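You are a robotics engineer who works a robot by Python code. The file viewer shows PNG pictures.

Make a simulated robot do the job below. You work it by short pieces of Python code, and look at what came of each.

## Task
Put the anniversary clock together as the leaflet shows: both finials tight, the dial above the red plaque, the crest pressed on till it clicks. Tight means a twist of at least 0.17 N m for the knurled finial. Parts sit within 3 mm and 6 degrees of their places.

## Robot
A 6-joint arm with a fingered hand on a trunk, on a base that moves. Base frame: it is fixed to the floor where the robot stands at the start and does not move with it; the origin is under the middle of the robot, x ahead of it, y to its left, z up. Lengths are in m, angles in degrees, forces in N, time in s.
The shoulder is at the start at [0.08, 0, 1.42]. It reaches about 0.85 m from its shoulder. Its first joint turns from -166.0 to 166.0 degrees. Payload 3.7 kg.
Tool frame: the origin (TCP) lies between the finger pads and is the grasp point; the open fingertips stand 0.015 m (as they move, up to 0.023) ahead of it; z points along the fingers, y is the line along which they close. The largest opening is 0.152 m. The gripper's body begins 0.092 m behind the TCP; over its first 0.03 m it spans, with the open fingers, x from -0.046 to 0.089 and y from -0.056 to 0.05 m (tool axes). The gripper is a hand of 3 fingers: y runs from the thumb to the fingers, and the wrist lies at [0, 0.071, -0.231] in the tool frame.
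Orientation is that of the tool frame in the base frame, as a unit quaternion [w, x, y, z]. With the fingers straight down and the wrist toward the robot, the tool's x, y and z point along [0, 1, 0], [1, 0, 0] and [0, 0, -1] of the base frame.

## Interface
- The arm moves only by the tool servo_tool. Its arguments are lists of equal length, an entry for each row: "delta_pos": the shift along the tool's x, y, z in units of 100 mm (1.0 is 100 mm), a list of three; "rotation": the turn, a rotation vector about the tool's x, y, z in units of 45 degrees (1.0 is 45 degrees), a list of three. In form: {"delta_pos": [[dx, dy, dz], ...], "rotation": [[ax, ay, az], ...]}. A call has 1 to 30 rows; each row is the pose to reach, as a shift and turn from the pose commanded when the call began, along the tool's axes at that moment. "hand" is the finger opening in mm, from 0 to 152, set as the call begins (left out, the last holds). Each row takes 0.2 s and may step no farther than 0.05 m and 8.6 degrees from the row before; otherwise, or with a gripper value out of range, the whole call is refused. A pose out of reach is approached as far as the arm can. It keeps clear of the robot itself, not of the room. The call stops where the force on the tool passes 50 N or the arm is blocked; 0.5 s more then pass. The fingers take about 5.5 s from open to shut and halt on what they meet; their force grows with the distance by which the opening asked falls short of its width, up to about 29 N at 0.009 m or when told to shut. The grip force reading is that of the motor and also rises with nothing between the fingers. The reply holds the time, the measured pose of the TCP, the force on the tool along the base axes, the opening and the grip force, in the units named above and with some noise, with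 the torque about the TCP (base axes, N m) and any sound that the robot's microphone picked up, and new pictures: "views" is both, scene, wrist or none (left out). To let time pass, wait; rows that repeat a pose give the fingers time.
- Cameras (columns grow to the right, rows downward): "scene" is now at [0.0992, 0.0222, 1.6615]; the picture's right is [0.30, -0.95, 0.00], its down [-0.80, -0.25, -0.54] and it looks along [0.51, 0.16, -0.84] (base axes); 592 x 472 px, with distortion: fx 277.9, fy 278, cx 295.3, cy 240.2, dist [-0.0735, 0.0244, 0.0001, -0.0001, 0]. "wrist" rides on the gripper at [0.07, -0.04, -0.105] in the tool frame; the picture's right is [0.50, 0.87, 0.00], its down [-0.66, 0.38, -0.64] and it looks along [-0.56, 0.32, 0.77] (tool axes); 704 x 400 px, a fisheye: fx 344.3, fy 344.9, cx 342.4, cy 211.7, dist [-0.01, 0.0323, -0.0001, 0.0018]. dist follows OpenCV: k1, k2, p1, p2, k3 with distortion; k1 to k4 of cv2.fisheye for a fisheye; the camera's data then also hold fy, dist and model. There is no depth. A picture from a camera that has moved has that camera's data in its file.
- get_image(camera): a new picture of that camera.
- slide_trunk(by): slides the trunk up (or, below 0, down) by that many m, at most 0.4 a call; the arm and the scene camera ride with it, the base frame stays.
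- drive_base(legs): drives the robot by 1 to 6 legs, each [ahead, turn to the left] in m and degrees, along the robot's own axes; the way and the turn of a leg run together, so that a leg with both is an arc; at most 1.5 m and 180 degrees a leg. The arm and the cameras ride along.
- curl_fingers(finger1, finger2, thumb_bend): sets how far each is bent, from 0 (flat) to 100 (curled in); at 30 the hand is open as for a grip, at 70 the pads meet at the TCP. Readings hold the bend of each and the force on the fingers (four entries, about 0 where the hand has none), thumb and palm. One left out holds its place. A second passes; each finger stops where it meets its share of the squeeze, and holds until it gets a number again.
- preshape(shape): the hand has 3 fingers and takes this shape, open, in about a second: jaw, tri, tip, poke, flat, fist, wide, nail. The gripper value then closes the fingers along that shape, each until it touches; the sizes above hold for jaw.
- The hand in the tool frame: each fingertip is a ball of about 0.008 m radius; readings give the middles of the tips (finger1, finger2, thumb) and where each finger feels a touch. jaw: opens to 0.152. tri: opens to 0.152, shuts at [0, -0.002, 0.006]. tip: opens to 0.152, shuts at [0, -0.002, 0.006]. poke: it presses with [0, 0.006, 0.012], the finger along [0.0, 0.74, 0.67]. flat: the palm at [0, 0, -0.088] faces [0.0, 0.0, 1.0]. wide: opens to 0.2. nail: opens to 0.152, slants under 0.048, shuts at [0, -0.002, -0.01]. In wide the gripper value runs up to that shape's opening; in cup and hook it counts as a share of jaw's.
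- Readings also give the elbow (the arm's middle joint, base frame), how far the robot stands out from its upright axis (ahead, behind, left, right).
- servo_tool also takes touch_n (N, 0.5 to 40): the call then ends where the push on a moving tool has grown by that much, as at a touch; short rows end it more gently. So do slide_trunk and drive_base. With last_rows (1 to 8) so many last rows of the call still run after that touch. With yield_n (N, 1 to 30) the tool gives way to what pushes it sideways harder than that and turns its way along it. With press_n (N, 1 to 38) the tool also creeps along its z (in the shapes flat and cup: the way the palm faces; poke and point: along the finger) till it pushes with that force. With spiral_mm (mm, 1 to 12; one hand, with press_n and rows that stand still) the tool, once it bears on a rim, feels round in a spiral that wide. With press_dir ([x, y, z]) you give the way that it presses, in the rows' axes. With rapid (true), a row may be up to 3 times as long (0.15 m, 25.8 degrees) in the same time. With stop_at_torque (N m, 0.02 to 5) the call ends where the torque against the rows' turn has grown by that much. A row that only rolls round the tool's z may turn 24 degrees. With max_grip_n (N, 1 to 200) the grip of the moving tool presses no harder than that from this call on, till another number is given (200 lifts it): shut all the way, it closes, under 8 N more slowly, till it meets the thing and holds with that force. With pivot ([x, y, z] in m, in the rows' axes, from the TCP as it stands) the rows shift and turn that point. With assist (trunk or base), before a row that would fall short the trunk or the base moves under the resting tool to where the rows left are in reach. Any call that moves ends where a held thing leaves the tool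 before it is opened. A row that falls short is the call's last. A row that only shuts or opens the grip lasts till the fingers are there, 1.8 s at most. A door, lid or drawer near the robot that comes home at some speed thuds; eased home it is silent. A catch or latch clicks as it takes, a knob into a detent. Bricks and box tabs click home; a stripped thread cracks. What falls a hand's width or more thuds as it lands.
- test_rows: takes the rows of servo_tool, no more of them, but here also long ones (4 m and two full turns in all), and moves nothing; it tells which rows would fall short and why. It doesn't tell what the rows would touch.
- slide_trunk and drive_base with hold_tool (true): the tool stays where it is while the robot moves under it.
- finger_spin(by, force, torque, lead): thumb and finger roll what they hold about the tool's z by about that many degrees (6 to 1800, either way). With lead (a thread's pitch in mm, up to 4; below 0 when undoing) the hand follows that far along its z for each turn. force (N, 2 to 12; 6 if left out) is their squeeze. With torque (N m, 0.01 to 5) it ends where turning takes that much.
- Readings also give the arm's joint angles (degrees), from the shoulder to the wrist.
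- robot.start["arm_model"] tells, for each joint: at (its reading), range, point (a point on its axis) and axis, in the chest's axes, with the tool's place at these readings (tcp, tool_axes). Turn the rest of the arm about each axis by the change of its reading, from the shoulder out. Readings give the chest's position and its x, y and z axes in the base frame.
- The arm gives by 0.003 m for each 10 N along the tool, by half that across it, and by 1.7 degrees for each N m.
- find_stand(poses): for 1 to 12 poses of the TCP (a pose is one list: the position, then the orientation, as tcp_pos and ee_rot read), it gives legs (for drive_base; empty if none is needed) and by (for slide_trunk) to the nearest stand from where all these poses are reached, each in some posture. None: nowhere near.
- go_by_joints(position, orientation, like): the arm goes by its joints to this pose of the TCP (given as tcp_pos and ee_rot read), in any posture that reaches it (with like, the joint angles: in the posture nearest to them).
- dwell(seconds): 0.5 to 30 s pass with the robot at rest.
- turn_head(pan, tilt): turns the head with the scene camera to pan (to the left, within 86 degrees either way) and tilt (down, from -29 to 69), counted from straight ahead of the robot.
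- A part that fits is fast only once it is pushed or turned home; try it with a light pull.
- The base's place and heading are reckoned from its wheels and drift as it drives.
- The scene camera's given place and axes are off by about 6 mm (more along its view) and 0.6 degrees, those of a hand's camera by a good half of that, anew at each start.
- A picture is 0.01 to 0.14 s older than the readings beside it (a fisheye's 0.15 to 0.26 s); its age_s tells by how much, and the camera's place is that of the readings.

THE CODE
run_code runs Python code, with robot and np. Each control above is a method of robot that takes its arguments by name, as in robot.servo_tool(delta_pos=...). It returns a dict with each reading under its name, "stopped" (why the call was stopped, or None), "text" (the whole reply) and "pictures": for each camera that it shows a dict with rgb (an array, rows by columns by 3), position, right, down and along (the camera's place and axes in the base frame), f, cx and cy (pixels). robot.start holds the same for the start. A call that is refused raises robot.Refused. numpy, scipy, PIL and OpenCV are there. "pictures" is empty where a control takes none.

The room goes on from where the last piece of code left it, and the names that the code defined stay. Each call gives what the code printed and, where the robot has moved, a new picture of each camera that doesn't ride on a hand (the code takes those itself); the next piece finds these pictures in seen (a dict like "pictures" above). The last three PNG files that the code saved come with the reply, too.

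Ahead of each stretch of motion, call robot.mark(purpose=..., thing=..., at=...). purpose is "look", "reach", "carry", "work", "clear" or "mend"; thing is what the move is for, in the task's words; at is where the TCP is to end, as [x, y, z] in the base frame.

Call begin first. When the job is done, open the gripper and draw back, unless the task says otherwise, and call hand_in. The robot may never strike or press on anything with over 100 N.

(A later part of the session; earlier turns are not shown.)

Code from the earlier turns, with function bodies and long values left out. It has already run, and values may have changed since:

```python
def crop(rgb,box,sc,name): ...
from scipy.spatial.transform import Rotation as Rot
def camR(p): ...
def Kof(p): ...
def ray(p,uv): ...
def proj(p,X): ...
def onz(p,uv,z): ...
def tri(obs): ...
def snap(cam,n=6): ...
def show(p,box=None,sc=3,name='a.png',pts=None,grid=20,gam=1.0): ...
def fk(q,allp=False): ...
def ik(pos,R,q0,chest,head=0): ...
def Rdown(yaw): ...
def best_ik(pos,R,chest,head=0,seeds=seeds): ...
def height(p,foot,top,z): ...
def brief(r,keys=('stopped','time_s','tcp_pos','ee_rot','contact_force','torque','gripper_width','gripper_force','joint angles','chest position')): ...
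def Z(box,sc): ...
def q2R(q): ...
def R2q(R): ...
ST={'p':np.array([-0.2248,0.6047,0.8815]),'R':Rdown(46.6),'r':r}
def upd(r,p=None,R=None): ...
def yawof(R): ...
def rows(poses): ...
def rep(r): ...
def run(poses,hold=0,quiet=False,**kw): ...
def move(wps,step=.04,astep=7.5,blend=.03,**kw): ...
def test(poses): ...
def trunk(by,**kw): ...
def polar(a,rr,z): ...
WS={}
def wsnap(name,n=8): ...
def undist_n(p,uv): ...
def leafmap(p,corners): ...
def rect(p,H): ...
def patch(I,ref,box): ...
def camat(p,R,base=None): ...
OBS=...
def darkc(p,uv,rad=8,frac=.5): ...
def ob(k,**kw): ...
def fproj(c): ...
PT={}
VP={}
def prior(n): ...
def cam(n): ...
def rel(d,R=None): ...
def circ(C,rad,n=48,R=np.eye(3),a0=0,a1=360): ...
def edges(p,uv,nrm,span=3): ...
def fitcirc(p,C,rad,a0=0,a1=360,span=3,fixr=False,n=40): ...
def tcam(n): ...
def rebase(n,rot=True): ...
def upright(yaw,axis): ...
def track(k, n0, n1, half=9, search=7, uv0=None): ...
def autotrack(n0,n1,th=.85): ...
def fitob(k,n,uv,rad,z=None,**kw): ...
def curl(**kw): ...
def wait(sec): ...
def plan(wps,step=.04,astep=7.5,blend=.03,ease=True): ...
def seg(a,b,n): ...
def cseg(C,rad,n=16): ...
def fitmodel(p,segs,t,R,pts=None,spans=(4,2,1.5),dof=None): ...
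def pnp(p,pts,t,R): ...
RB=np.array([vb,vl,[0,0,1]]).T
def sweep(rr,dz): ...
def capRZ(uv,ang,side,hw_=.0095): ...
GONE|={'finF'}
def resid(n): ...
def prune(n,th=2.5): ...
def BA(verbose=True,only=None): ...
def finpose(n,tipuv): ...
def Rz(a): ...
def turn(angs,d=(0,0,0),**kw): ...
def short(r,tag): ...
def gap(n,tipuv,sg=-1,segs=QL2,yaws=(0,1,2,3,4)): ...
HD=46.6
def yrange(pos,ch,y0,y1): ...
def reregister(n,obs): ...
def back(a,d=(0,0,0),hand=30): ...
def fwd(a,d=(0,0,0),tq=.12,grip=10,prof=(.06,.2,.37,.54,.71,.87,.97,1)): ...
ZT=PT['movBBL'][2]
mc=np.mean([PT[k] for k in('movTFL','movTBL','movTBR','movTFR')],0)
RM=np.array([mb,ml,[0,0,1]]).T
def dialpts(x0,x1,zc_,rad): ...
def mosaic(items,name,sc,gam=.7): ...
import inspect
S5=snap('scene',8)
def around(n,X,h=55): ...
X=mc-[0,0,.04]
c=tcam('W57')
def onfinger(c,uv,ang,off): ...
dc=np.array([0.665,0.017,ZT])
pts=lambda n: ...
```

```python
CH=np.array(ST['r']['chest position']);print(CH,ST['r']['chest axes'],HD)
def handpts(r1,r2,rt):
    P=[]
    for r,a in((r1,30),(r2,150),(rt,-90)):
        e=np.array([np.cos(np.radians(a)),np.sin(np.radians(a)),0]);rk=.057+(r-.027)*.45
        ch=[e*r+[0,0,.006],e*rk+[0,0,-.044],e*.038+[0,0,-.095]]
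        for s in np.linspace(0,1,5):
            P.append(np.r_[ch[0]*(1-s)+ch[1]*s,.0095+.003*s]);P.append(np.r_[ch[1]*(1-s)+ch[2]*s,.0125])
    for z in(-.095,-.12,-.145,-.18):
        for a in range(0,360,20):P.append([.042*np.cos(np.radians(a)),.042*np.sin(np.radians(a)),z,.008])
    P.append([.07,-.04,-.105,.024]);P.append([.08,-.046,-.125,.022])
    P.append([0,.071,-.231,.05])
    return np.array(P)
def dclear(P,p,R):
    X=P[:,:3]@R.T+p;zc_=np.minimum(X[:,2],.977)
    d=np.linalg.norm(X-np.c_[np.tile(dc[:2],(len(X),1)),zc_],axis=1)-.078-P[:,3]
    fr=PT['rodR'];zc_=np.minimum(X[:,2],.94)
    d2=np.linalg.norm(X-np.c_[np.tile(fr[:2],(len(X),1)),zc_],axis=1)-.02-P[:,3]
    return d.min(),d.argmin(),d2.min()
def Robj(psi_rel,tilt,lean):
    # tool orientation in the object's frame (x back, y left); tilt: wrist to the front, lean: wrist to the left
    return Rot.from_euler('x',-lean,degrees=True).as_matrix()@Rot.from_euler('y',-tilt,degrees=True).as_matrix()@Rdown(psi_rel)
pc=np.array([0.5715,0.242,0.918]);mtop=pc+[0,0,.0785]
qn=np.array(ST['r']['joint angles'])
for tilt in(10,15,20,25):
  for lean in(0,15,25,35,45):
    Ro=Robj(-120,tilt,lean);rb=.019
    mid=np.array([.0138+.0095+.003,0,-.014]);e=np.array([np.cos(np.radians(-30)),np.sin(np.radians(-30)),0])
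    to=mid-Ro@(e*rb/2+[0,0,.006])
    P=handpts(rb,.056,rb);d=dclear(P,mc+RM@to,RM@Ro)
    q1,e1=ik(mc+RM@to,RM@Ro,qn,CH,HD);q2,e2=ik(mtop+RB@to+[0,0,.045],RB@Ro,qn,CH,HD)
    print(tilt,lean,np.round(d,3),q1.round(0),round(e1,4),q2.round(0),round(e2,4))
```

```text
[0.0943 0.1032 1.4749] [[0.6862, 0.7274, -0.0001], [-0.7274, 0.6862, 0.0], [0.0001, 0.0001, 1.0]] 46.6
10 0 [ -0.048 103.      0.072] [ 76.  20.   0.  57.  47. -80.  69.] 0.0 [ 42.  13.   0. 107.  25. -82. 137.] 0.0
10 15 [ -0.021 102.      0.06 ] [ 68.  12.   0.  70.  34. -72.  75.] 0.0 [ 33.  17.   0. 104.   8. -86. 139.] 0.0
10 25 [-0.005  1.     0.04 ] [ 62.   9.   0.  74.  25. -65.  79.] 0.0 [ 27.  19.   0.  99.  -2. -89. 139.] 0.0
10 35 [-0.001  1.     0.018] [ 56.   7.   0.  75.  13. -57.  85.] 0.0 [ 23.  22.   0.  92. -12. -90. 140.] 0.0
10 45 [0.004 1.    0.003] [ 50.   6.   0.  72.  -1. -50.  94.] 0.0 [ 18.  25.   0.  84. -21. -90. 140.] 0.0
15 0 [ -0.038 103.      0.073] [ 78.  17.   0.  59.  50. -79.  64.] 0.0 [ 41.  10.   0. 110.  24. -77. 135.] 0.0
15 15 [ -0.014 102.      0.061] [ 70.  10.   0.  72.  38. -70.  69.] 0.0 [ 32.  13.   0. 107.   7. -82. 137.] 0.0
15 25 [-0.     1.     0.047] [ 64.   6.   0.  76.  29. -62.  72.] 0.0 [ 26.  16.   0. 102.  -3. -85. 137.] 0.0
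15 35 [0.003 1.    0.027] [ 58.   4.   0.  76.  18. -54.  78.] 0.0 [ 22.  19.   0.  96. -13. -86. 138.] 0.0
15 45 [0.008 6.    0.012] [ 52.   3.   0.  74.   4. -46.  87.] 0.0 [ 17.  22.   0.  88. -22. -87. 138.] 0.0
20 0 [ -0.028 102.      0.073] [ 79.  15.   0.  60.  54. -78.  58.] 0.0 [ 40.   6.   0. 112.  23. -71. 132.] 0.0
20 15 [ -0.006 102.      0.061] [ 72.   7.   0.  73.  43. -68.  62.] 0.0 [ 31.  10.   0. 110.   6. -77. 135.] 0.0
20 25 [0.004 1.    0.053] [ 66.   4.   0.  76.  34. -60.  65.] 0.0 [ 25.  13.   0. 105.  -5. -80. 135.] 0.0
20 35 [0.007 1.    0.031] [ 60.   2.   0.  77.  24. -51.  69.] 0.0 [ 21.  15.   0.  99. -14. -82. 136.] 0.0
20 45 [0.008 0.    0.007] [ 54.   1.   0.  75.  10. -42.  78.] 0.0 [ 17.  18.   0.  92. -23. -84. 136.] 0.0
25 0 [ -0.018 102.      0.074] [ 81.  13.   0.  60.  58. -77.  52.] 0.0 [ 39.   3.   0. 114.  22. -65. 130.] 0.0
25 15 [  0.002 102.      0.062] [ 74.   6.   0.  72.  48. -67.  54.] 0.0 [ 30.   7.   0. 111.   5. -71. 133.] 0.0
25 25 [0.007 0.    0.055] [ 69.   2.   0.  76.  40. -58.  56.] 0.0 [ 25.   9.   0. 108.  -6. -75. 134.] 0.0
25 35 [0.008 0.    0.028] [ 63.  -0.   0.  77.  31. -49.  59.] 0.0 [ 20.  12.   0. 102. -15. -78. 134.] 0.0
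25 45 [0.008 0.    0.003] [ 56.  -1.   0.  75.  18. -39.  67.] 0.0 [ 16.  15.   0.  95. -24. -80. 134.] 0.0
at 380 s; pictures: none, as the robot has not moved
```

```python
def ev(a): return np.array([np.cos(np.radians(a)),np.sin(np.radians(a)),0])
def gripB(tilt,lean,single=30,psi=-60,rf=.019,zb=-.010,gap=.003):
    Ro=Robj(psi,tilt,lean);ax=(Ro@ev(single))[0]
    rs=(.0138+.023+.019)/ax-rf/2
    to=np.array([.0138+.0095,0,zb])-Ro@(ev(single)*rs+[0,0,.006])
    rr={30:rf+.012,150:rf+.012,-90:rf+.012};rr[single]=rs+gap
    return Ro,to,handpts(rr[30],rr[150],rr[-90]),rs
for tilt in(10,15,20,25):
  for lean in(0,10,20,30):
    Ro,to,P,rs=gripB(tilt,lean);d=dclear(P,mc+RM@to,RM@Ro)
    q1,e1=ik(mc+RM@to,RM@Ro,[60,10,0,70,30,-70,130],CH,HD);q2,e2=ik(mtop+RB@to+[0,0,.045],RB@Ro,[30,20,0,100,10,-90,170],CH,HD)
    print(tilt,lean,round(rs,4),np.round(d,3),q1.round(0),round(e1,4),q2.round(0),round(e2,4))
```

```text
10 0 0.0472 [0.002 1.    0.049] [  73.   24.    0.   52.   21. -105.   22.] 0.0 [  43.   17.    0.  102.   40. -115.   90.] 0.0054
10 10 0.0472 [0.006 1.    0.027] [  68.   19.    0.   63.   15. -103.   28.] 0.0 [  37.   19.    0.  101.   30. -115.   93.] 0.0141
10 20 0.0472 [0.011 1.    0.011] [ 63.  15.   0.  68.   8. -99.  34.] 0.0 [  31.   21.    0.   96.   19. -115.   94.] 0.0211
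10 30 0.0472 [0.012 0.    0.004] [ 57.  12.   0.  71.   1. -94.  41.] 0.0 [  26.   24.    0.   88.    8. -115.   96.] 0.0251
15 0 0.0483 [0.006 1.    0.054] [  75.   21.    0.   56.   23. -103.   18.] 0.0 [  42.   15.    0.  106.   38. -113.   88.] 0.0
15 10 0.0483 [0.011 1.    0.035] [  70.   15.    0.   66.   17. -100.   24.] 0.0 [  36.   17.    0.  104.   28. -115.   90.] 0.0033
15 20 0.0483 [0.012 0.    0.022] [ 65.  11.   0.  72.  10. -95.  30.] 0.0 [  30.   18.    0.  100.   17. -115.   91.] 0.011
15 30 0.0483 [0.012 0.    0.016] [ 59.   9.   0.  74.   2. -90.  36.] 0.0 [  25.   21.    0.   94.    6. -115.   92.] 0.0164
20 0 0.0499 [0.011 1.    0.06 ] [  77.   18.    0.   59.   25. -101.   14.] 0.0 [  41.   11.    0.  109.   35. -109.   84.] 0.0
20 10 0.0499 [0.012 0.    0.044] [ 72.  13.   0.  69.  18. -97.  20.] 0.0 [  35.   13.    0.  108.   25. -112.   87.] 0.0
20 20 0.0499 [0.012 0.    0.033] [ 67.   9.   0.  74.  11. -92.  25.] 0.0 [  29.   16.    0.  104.   15. -115.   88.] 0.0
20 30 0.0499 [0.013 0.    0.028] [ 61.   6.   0.  76.   3. -86.  32.] 0.0 [  24.   18.    0.   98.    4. -115.   89.] 0.0062
25 0 0.0521 [0.012 0.    0.067] [ 79.  15.   0.  61.  26. -97.  10.] 0.0 [  40.    7.    0.  112.   33. -104.   81.] 0.0
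25 10 0.0521 [0.013 0.    0.053] [ 74.  10.   0.  70.  20. -93.  15.] 0.0 [  34.   10.    0.  111.   22. -108.   84.] 0.0
25 20 0.0521 [0.013 0.    0.045] [ 69.   6.   0.  75.  13. -87.  20.] 0.0 [  28.   12.    0.  107.   12. -111.   85.] 0.0
25 30 0.0521 [0.013 0.    0.041] [ 63.   3.   0.  78.   4. -81.  26.] 0.0 [  23.   15.    0.  102.    2. -113.   86.] 0.0
at 380 s; pictures: none, as the robot has not moved
```

```python
for back in(.1,.15,.2):
    ch=CH-back*ev(HD);print('back',back)
    for nm,pos in[('crest',[.455,.095,.803]),('crestplace',[.5715,.242,1.04]),('dome',[.665,.017,1.07]),('domeup',[.665,.017,1.335]),('domemid',[.62,.13,1.335]),('over',[.570,.243,1.335]),('mid',[.570,.243,1.2]),('down',[.570,.243,1.1])]:
        print('  ',nm,yrange(pos,ch,-200,-40),end='')
    print()
    for tilt,lean in((15,10),(12,15),(5,10)):
        Ro,to,P,rs=gripB(tilt,lean);d=dclear(P,mc+RM@to,RM@Ro)
        q1,e1=ik(mc+RM@to,RM@Ro,[60,10,0,70,30,-70,130],ch,HD);q2,e2=ik(mtop+RB@to+[0,0,.045],RB@Ro,[30,20,0,100,10,-90,170],ch,HD)
        print('  ',tilt,lean,np.round(d,3),q1.round(0),round(e1,4),q2.round(0),round(e2,4))
print(ST['r']['stands out'],ST['r']['robot x, y, heading'],ST['r']['trunk travel left (down, up)'])
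```

```text
back 0.1
   crest (-170, -60)   crestplace (-145, -55)   dome (-170, -110)   domeup (-165, -115)   domemid None   over None   mid (-140, -105)   down (-145, -75)
   15 10 [0.011 1.    0.035] [ 57.  25.   0.  50.  20. -90.  34.] 0.0 [  29.   31.    0.   81.   25. -105.   92.] 0.0
   12 15 [0.01  1.    0.021] [ 54.  26.   0.  50.  16. -90.  40.] 0.0 [  27.   35.    0.   75.   22. -107.   94.] 0.0
   5 10 [0.002 1.    0.021] [ 55.  37.   0.  31.  18. -90.  39.] 0.0 [  31.   38.    0.   70.   30. -108.   95.] 0.0
back 0.15
   crest (-165, -90)   crestplace (-145, -65)   dome (-170, -130)   domeup (-160, -115)   domemid (-150, -110)   over (-135, -120)   mid (-140, -80)   down (-145, -50)
   15 10 [0.011 1.    0.035] [ 52.  35.   0.  33.  22. -81.  36.] 0.0 [ 26.  39.   0.  66.  24. -97.  91.] 0.0
   12 15 [0.01  1.    0.021] [ 49.  37.   0.  30.  17. -80.  41.] 0.0 [ 25.  44.   0.  57.  21. -98.  93.] 0.0
   5 10 [0.002 1.    0.021] [ 51.  46.   0.  13.  21. -79.  39.] 0.0118 [ 28.  48.   0.  50.  29. -98.  92.] 0.0
back 0.2
   crest (-160, -115)   crestplace (-145, -100)   dome None   domeup (-160, -145)   domemid (-150, -100)   over (-135, -75)   mid (-140, -70)   down (-140, -85)
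   15 10 [0.011 1.    0.035] [ 47.  44.   0.  13.  24. -68.  36.] 0.0123 [ 24.  51.   0.  42.  24. -85.  88.] 0.0
   12 15 [0.01  1.    0.021] [ 45.  45.   0.  13.  19. -69.  42.] 0.0156 [ 23.  64.   0.  13.  22. -75.  86.] 0.0005
   5 10 [0.002 1.    0.021] [ 46.  47.   0.  13.  22. -75.  42.] 0.0307 [ 26.  65.   0.  13.  29. -79.  84.] 0.0084
[0.525, 0.268, 0.304, 0.316] [0.0919, 0.1045, 46.7] [-0.835, 0.005]
at 380 s; pictures: none, as the robot has not moved
```

```python
for k in['pinL','pinR','qBL','qBR','qFL','movTFL','movTBL','movTBR','movTFR','movBBL','movBBR','movpin','tray1','tray2','tray3','tray4']: print(k,PT[k],list(OBS[k].keys()))
print(GONE, list(VP.keys()))
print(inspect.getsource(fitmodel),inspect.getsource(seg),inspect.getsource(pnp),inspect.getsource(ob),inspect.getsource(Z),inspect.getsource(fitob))
pp=[pc+RB@[0,s*.016,z] for s in(1,-1) for z in(0,.0124)]+[PT[k] for k in('qBL','qBR','qFL')]
show(WS['W57'],(265,50,505,170),6.5,'a.png',pts=[proj(cam('W57'),X) for X in pp],gam=.7)
def ar2(n,h=70):
    u,v=proj(cam(n),pc);return (WS[n],(u-h,v-h,u+h,v+h),[proj(cam(n),X) for X in pp])
mosaic([ar2('W53'),ar2('W39'),ar2('W55')],'b.png',4)
```

```text
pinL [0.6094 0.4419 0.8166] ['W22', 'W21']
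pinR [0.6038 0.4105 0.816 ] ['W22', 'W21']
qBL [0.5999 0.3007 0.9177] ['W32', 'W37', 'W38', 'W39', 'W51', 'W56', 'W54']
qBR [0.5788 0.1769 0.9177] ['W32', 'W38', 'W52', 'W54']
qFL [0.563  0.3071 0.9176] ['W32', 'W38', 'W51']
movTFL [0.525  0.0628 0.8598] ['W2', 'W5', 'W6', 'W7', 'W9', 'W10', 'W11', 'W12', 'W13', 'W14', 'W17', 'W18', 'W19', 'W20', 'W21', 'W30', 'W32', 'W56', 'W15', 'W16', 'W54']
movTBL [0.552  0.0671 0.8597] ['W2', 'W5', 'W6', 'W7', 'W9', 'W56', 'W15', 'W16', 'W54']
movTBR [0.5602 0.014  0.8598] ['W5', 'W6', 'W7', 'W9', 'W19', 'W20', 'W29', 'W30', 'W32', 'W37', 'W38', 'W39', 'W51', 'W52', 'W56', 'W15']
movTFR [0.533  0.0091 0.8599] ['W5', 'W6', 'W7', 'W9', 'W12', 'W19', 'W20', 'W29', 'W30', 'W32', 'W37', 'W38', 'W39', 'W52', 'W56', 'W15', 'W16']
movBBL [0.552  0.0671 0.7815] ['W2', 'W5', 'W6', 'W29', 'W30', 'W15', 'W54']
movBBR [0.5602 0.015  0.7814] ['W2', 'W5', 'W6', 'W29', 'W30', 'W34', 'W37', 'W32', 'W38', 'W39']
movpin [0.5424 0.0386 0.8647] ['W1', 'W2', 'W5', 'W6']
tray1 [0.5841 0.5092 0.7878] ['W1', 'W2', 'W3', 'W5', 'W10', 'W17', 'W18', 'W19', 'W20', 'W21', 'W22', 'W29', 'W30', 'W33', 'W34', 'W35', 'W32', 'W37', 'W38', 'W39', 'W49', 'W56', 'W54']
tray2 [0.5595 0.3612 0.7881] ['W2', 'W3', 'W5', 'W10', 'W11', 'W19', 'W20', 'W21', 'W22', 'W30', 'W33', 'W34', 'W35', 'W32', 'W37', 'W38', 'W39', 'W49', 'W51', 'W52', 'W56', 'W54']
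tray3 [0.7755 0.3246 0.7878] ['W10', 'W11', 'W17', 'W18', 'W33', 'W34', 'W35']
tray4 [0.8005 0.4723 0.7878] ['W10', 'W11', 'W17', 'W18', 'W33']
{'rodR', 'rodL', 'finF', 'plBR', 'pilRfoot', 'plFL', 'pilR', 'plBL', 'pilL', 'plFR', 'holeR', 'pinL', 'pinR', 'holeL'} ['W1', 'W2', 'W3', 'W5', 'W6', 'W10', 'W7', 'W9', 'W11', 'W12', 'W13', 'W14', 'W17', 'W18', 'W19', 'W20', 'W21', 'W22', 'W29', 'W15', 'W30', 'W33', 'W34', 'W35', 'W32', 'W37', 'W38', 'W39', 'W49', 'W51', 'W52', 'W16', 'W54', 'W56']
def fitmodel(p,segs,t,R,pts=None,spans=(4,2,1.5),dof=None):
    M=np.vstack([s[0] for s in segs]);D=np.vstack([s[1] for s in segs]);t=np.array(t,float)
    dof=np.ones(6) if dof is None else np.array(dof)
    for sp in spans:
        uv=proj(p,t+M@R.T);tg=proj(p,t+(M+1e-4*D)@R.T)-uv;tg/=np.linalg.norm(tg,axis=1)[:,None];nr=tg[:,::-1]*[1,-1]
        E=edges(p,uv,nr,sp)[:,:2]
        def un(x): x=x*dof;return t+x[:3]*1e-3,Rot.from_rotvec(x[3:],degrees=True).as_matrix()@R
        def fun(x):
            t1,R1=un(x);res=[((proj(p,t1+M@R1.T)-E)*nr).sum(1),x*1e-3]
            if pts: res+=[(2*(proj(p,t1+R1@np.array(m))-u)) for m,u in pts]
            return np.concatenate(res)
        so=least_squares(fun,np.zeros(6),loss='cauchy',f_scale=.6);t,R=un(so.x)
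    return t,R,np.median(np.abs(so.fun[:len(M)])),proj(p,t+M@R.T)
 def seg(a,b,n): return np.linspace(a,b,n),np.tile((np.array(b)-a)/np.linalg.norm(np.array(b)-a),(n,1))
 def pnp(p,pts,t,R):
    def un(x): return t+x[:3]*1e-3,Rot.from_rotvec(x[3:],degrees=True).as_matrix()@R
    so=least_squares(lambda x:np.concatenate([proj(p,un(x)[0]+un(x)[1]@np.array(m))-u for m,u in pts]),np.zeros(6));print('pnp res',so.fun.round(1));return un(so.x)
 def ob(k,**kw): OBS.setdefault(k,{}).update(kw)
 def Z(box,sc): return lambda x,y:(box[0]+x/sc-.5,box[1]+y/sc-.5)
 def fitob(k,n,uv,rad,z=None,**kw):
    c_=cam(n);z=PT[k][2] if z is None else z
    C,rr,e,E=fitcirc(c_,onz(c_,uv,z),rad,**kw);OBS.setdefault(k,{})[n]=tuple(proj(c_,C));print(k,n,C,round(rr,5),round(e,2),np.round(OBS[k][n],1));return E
at 380 s; pictures: a.png, b.png
```

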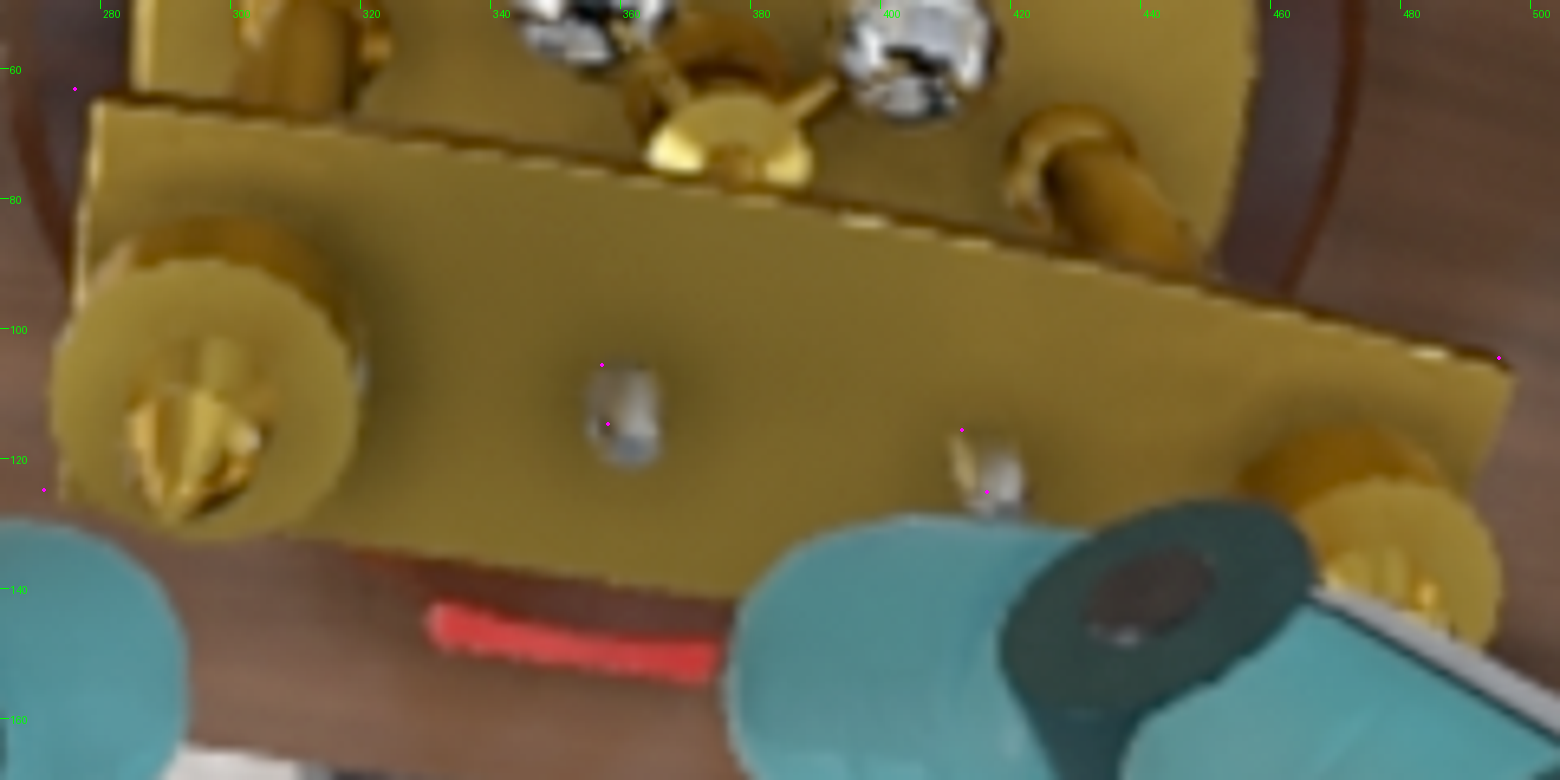

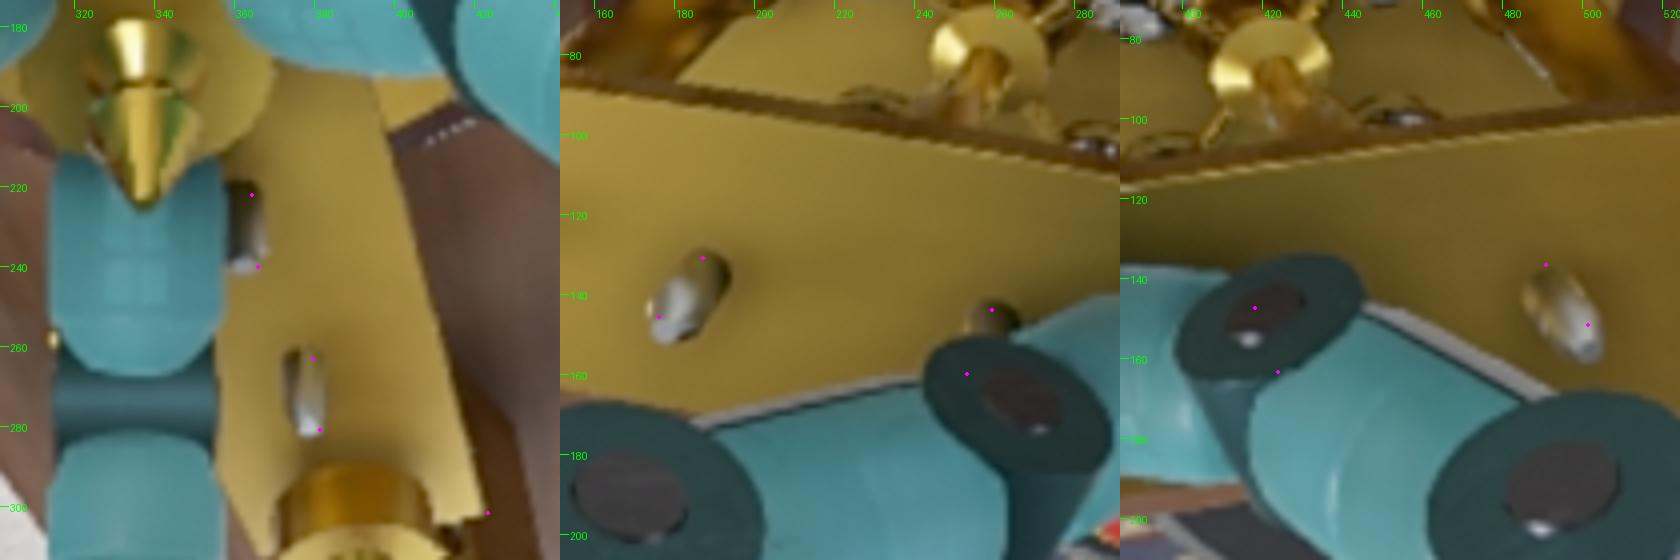

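```python
z=Z((265,50,505,170),6.5)
ob('qBL',W57=z(93,104));ob('qBR',W57=z(1515,371));ob('qFL',W57=z(62,500))
ob('pnL',W57=z(631,449));ob('tipL',W57=z(175,517))
def zz(n,i):
    b=[int(x) for x in ar2(n)[1]];f=Z(b,4);return lambda x,y:f(x-560*i,y)
ob('pnL',W53=zz('W53',0)(243,266),W39=zz('W39',1)(665,331));ob('pnR',W53=zz('W53',0)(309,429),W55=zz('W55',2)(1588,349))
for n in('W57','W53','W55'):
    for m in('W54','W56','W52','W51','W32','W30','W5'): autotrack(m,n)
BA(only=['W57','W53','W55','pnL','pnR','qBL','qBR','qFL'])
for n in('W57','W53','W55','W39'): resid(n)
print([n for n in WS if int(n[1:])>=32])
def ar3(n,X,h=25):
    u,v=proj(cam(n),X);return (WS[n],(u-h,v-h,u+h,v+h),[proj(cam(n),X),proj(cam(n),X-[0,0,.0124])])
mosaic([ar3(n,PT['pnL']) for n in('W32','W37','W38','W51','W52','W57')],'a.png',5.5)
mosaic([ar3(n,PT['pnR']) for n in('W32','W37','W54','W51','W52','W56')],'b.png',5.5)
```

```text
[('tray1', 0.97), ('tray2', 0.99), ('movTBL', 0.96), ('movBBL', 0.92)]
[('movTBR', 0.97), ('movTFR', 0.95)]
[]
[]
[('movBBR', 0.96)]
[]
[]
[('tray2', 0.94), ('movTBL', 0.95)]
[('movTBR', 0.97), ('movTFR', 0.96)]
[('qBR', 0.97)]
[]
[('movBBR', 0.9)]
[]
[]
[('tray1', 1.0), ('tray2', 1.0), ('movTFL', 0.99), ('movTBL', 0.99), ('movBBL', 0.93), ('boss', 0.99), ('qBL', 0.89), ('qBR', 0.97)]
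[]
[]
[]
[('movBBR', 0.95)]
[]
[]
HE [ 0.42  2.63  0.88 -0.31  0.18 -0.22] sd [0.45 0.33 0.46 0.06 0.07 0.07] rms 0.39
W53 [0.5775 0.2923 0.9382] -cmd(mm) [ 0.1 -0.6 -0.9] [ 0.46 -0.48  0.01  0.03 -0.01 -0.03]
W55 [0.578  0.2933 0.9361] -cmd(mm) [-0.4  1.4 -1.9] [ 1.01 -0.24 -0.05  0.19 -0.11  0.76]
W57 [0.5697 0.27   0.9909] -cmd(mm) [-0.3  0.   0.9] [ 0.63  1.44 -0.86  0.05 -0.11 -0.03]
qBL [0.5996 0.3007 0.9177] maxres 2.1
qBR [0.5783 0.1769 0.9177] maxres 0.9
qFL [0.5628 0.307  0.9177] maxres 0.7
pnL [0.5728 0.2575 0.93  ] maxres 0.5
pnR [0.5678 0.2263 0.9302] maxres 0.0
tray1 [ 0.3 -0.2]; tray2 [ 0.3 -0.2]; movTBL [-0.4 -0.1]; movBBL [-0.2 -0.1]; movBBR [-1.9 -0.7]; movTBR [0.5 1.1]; movTFR [ 0.3 -0.5]; qBL [ 0.  -0.5]; qBR [0.1 0.5]; qFL [-0.2  0.2]; pnL [-0.2  0.1]; 
tray2 [0.3 0. ]; movTBL [ 0.1 -0.1]; movBBR [-0.4 -0.9]; movTBR [-0.3  0.9]; movTFR [0.  0.2]; qBR [ 0.8 -0.9]; pnL [-0.3  0.5]; pnR [-0.  0.]; 
tray1 [-0.2 -0.5]; tray2 [ 0.5 -0.2]; movTFL [ 0.7 -0. ]; movTBL [ 0.  -0.4]; movBBL [-0.3  0. ]; movBBR [-1.2  0.1]; boss [-0.1  0.1]; qBL [0. 1.]; qBR [ 0.2 -0.6]; pnR [-0. -0.]; 
tray1 [-0.1 -0.5]; tray2 [-0.1  0. ]; movBBR [-0.4 -0. ]; movTBR [ 0.4 -0.1]; movTFR [0.2 0. ]; qBL [0.2 2.1]; pnL [ 0.1 -0.5]; 
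['W32', 'W33', 'W34', 'W35', 'W36', 'W37', 'W38', 'W39', 'W40', 'W41', 'W42', 'W43', 'W44', 'W45', 'W46', 'W47', 'W48', 'W49', 'W50', 'W51', 'W52', 'W53', 'W54', 'W55', 'W56', 'W57']
at 380 s; pictures: a.png, b.png
```

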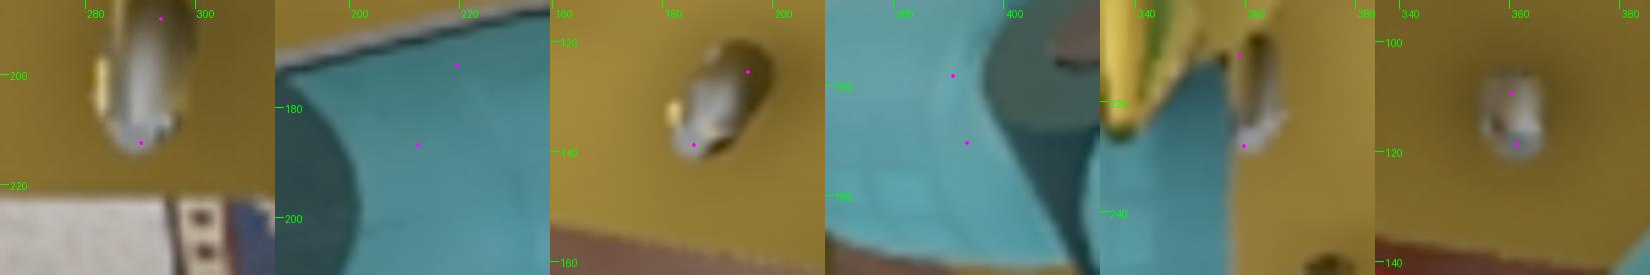

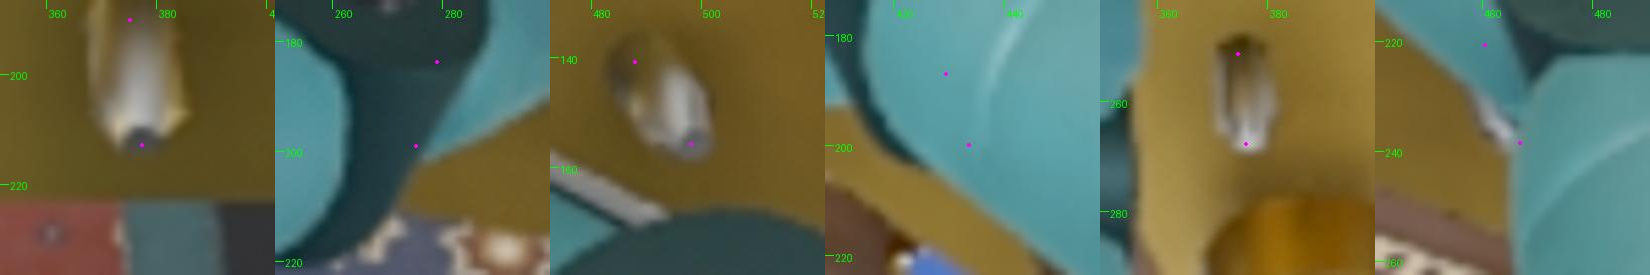

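```python
def movframe():
    global mc,RM
    mc=np.mean([PT[k] for k in('movTFL','movTBL','movTBR','movTFR')],0)
    l=PT['movTFL']+PT['movTBL']-PT['movTFR']-PT['movTBR'];h=np.degrees(np.arctan2(l[1],l[0]))-90;RM=Rz(h);print(mc,h)
movframe()
def dial(x,r,zc_,n=48): return np.array([[x,r*np.cos(a),zc_+r*np.sin(a)] for a in np.linspace(0,2*np.pi,n,endpoint=False)])
D=np.vstack([dial(-.022,.034,-.0405)])
def ar4(n,M,X,h=45):
    u,v=proj(cam(n),X);return (WS[n],(u-h,v-h,u+h,v+h),[proj(cam(n),x) for x in M])
M=mc+D@RM.T;X=mc+RM@[-.02,.01,-.04]
mosaic([ar4(n,M,X) for n in('W39','W57','W21')],'a.png',6,gam=.6)
mosaic([ar4(n,M,X) for n in('W36','W47','W8')],'b.png',6,gam=.6)
X=np.array([.455,.095,.795])
mosaic([ar4(n,[X],X,30) for n in('W6','W13','W15','W40','W47')],'c.png',5.5,gam=.6)
```

```text
[0.5423 0.0383 0.8599] 8.595829139870062
at 380 s; pictures: a.png, b.png, c.png
```

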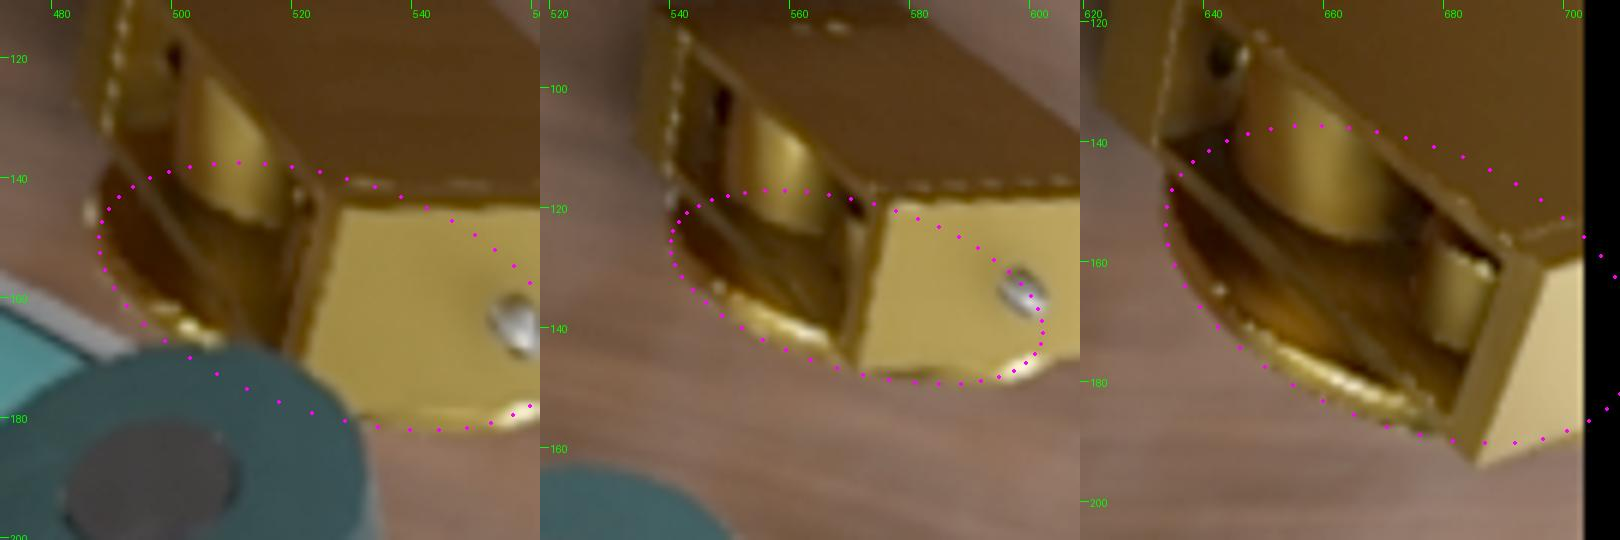

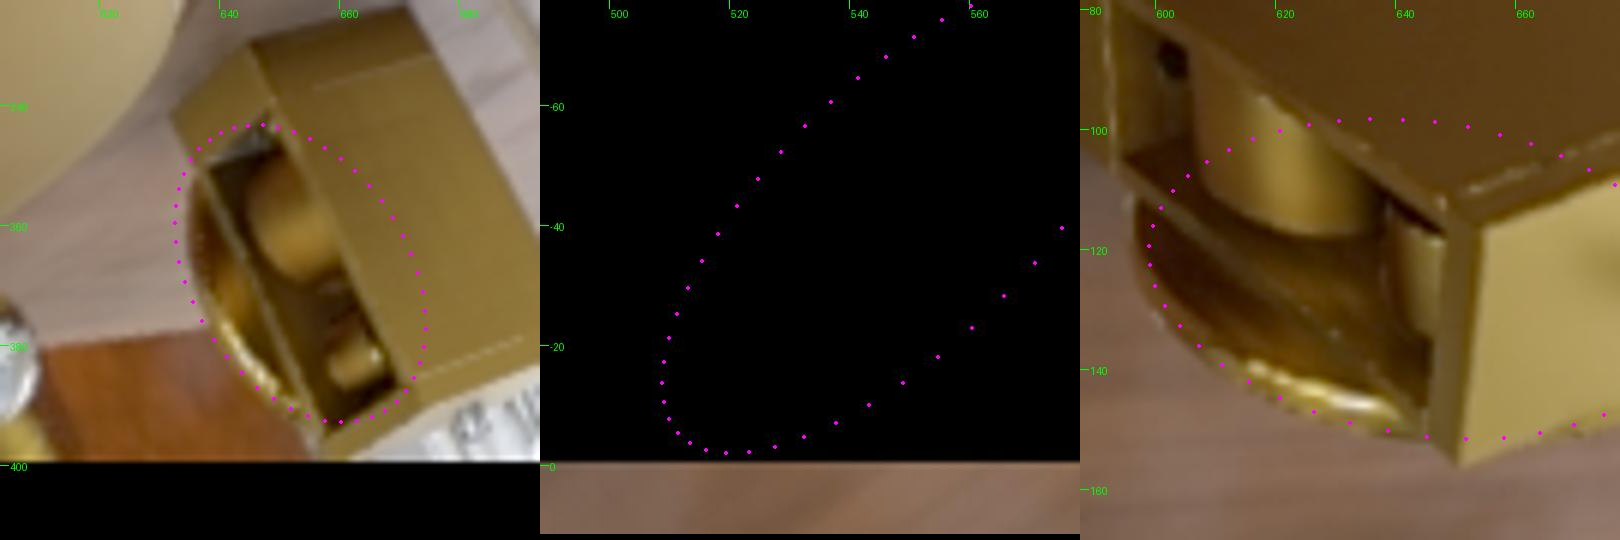

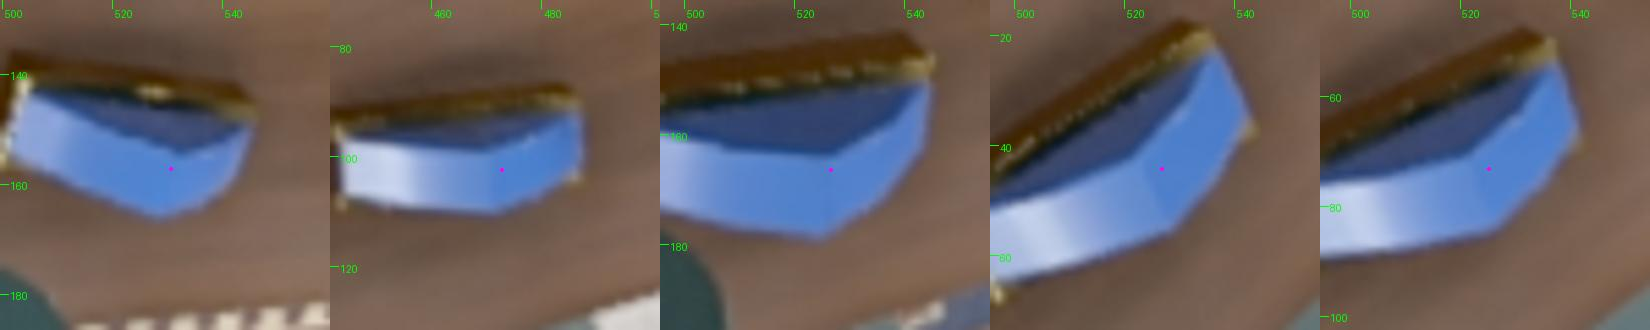

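```python
X=np.array([.458,.10,.795])
CB={n:ar4(n,[X],X,45) for n in('W6','W7','W13','W15','W16','W40','W47','W19','W9')}
for n in CB: CB[n]=(CB[n][0],[int(x) for x in CB[n][1]],None)
mosaic([CB[n] for n in('W7','W15','W40')],'a.png',6,gam=.6)
mosaic([CB[n] for n in('W13','W16','W19')],'b.png',6,gam=.6)
```

```text
at 380 s; pictures: a.png, b.png
```

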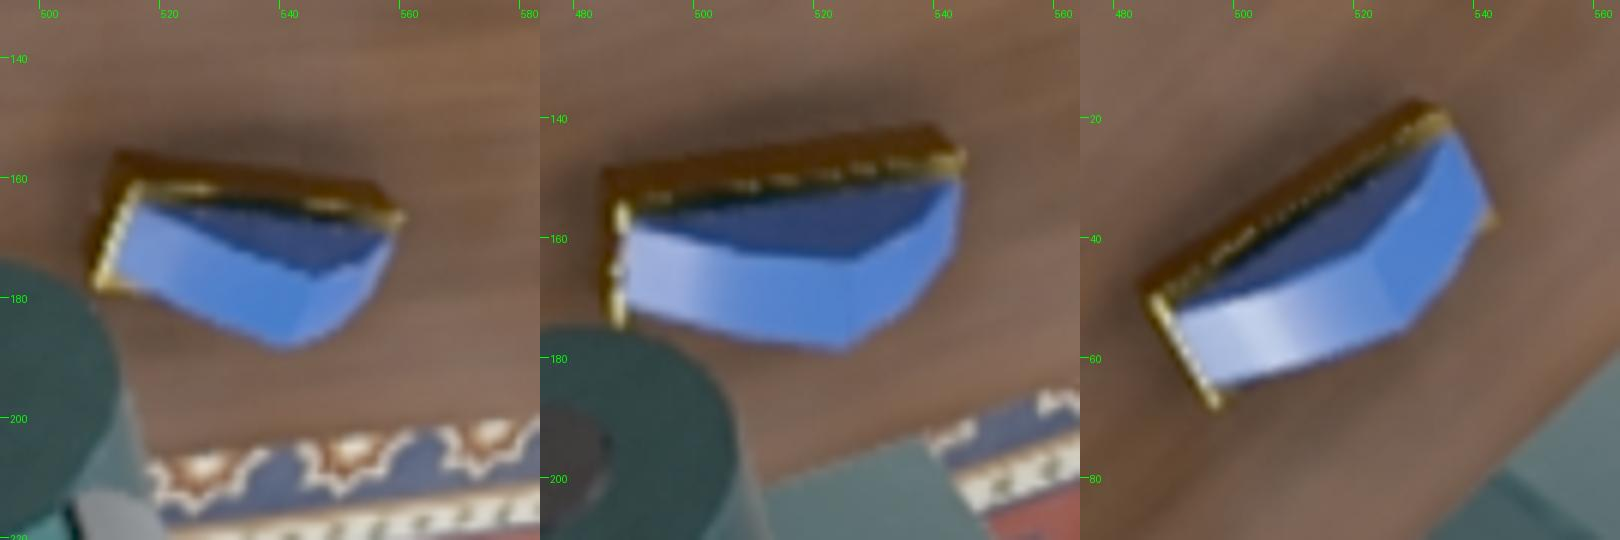

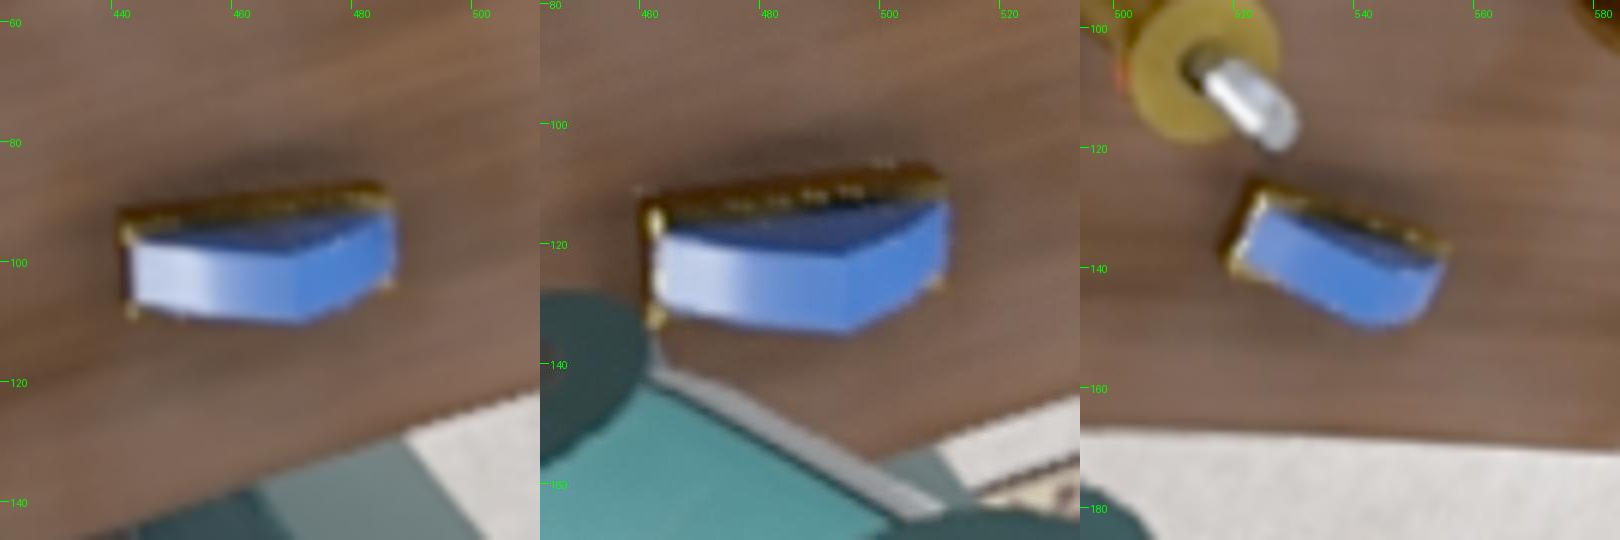

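```python
def cz(n,i):
    f=Z(CB[n][1],6);return lambda x,y:f(x-540*i,y)
a,b,c,d,e,f=cz('W7',0),cz('W15',1),cz('W40',2),cz('W13',0),cz('W16',1),cz('W19',2)
ob('crAB',W7=a(317,276),W15=b(855,260),W13=d(295,254),W16=e(842,256))
ob('crAF',W7=a(287,350),W15=b(846,352),W13=d(301,325),W16=e(849,336))
ob('crBL0',W7=a(116,148),W15=b(603,169),W13=d(118,208),W16=e(640,198),W19=f(1251,176))
ob('crBR0',W7=a(378,182),W15=b(937,122),W16=e(931,161))
ob('crBL1',W7=a(135,184),W15=b(621,204),W13=d(125,229),W16=e(653,212))
ob('crBR1',W7=a(405,214),W15=b(965,151))
ob('crFL1',W7=a(97,288),W13=d(130,318),W16=e(653,328),W19=f(1230,267))
BA(only=['crAB','crAF','crBL0','crBR0','crBL1','crBR1','crFL1'])
for k in('crBL0','crBR0'): print(k,[onz(cam(n),uv,ZT).round(4) for n,uv in OBS[k].items()])
```

```text
HE [ 0.4   2.64  0.87 -0.3   0.18 -0.22] sd [0.45 0.33 0.46 0.06 0.07 0.07] rms 0.38
crAB [0.4636 0.0968 0.8027] maxres 0.5
crAF [0.4506 0.1005 0.8021] maxres 0.2
crBL0 [0.4741 0.1183 0.7786] maxres 0.5
crBR0 [0.4558 0.0722 0.7764] maxres 0.1
crBL1 [0.4746 0.1191 0.7873] maxres 0.9
crBR1 [0.4576 0.0732 0.7868] maxres 0.4
crFL1 [0.4596 0.126  0.7897] maxres 0.6
crBL0 [array([0.4768, 0.1197, 0.7815]), array([0.4762, 0.1187, 0.7815]), array([0.4757, 0.1186, 0.7815]), array([0.4752, 0.1189, 0.7815]), array([0.475 , 0.1191, 0.7815])]
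crBR0 [array([0.4599, 0.0753, 0.7815]), array([0.4599, 0.0742, 0.7815]), array([0.4588, 0.0736, 0.7815])]
at 380 s; pictures: none, as the robot has not moved
```

```python
PT['dome']=dc.copy()
robot.mark(purpose='reach',thing='movement',at=[0.46,0.154,0.99])
r=robot.drive_base(legs=[[-0.16,0]]);upd(r);rep(r);print(r['robot x, y, heading'],r['chest position'])
w=wsnap('W58',8);w['loaded']=True
ks=['qBL','qBR','qFL','pnL','pnR','movTFL','movTBL','movTBR','movTFR','crAB','crAF','crBL1','crFL1','tray1','tray2']
show(w,None,2,'a.png',grid=50,pts=[proj(cam('W58'),PT[k]) for k in ks])
print({k:proj(cam('W58'),PT[k]).round(1) for k in ks})
```

```text
t=381.7 stop=None p=[0.4654, 0.1581, 0.9913] cmd=[0.4654 0.1581 0.9913] yaw=-120.6 z=[-0.0053  0.0035 -1.    ] F=[-0.8, 0.4, 0.1] T=[0.03, 0.05, 0.0] w=0.0389 g=0.0 ff=[0.0, 0.0, 0.1, 0.0, 0.0, 0.1] q=[39.1, 16.2, 0.0, 95.8, 30.5, -85.4, 133.1] chest=1.4759
[-0.0091, -0.0117, 46.6] [-0.0029, -0.0141, 1.4759]
W58 tcp by cam [0.467  0.1571 0.9912] yaw -120.57 [-0.007  0.006 -1.   ]
{'qBL': array([ 63.8, -83.5]), 'qBR': array([292.3, -95. ]), 'qFL': array([ 69. , -16.4]), 'pnL': array([123.9, -56.6]), 'pnR': array([182.3, -61.1]), 'movTFL': array([479.1,   8.9]), 'movTBL': array([477.6, -30.7]), 'movTBR': array([549.1, -28.1]), 'movTFR': array([548.5,  10.3]), 'crAB': array([410.1,  64.6]), 'crAF': array([404.7,  78. ]), 'crBL1': array([383.3,  47.3]), 'crFL1': array([375.3,  63.5]), 'tray1': array([ 9.5, -2.8]), 'tray2': array([118. , -16.3])}
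at 382 s; pictures: scene, a.png
```

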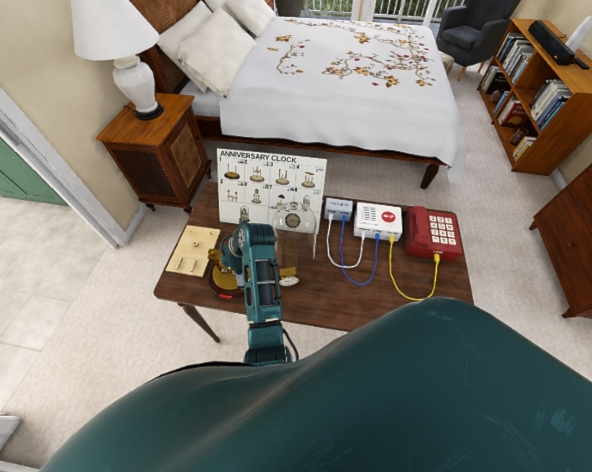

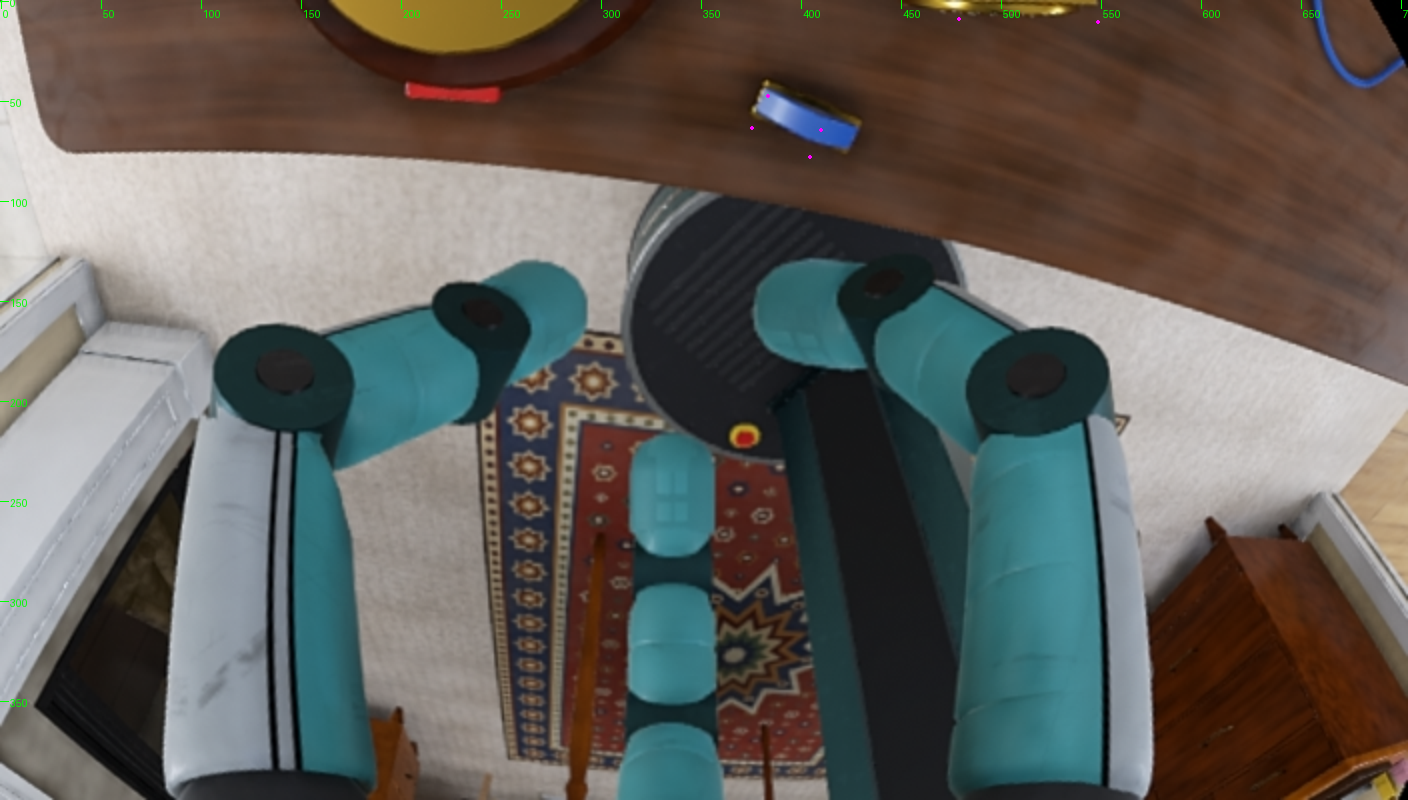

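```python
for n in('W22','W24','W30'): print(n,WS[n]['rd']['fingertips'],WS[n]['rd']['bend'])
def ft(n): return [proj(tcam(n),np.array(x)) for x in WS[n]['rd']['fingertips']]
show(WS['W22'],None,2,'a.png',grid=50,pts=ft('W22'));show(WS['W30'],None,2,'b.png',grid=50,pts=ft('W30'));show(WS['W24'],None,2,'c.png',grid=50,pts=ft('W24'))
```

```text
W22 [[0.0519, 0.0305, 0.0065], [-0.0525, 0.0301, 0.0066], [-0.0003, -0.0598, 0.0061]] [43.0, 43.0, 44.0]
W24 [[0.0459, 0.0267, 0.0059], [-0.0358, 0.0218, 0.0076], [0.0001, -0.0536, 0.0052]] [47.0, 52.0, 47.0]
W30 [[0.0448, 0.0256, 0.006], [-0.02, 0.0121, 0.0094], [0.0004, -0.0522, 0.0059]] [47.0, 61.0, 47.0]
at 382 s; pictures: a.png, b.png, c.png
```

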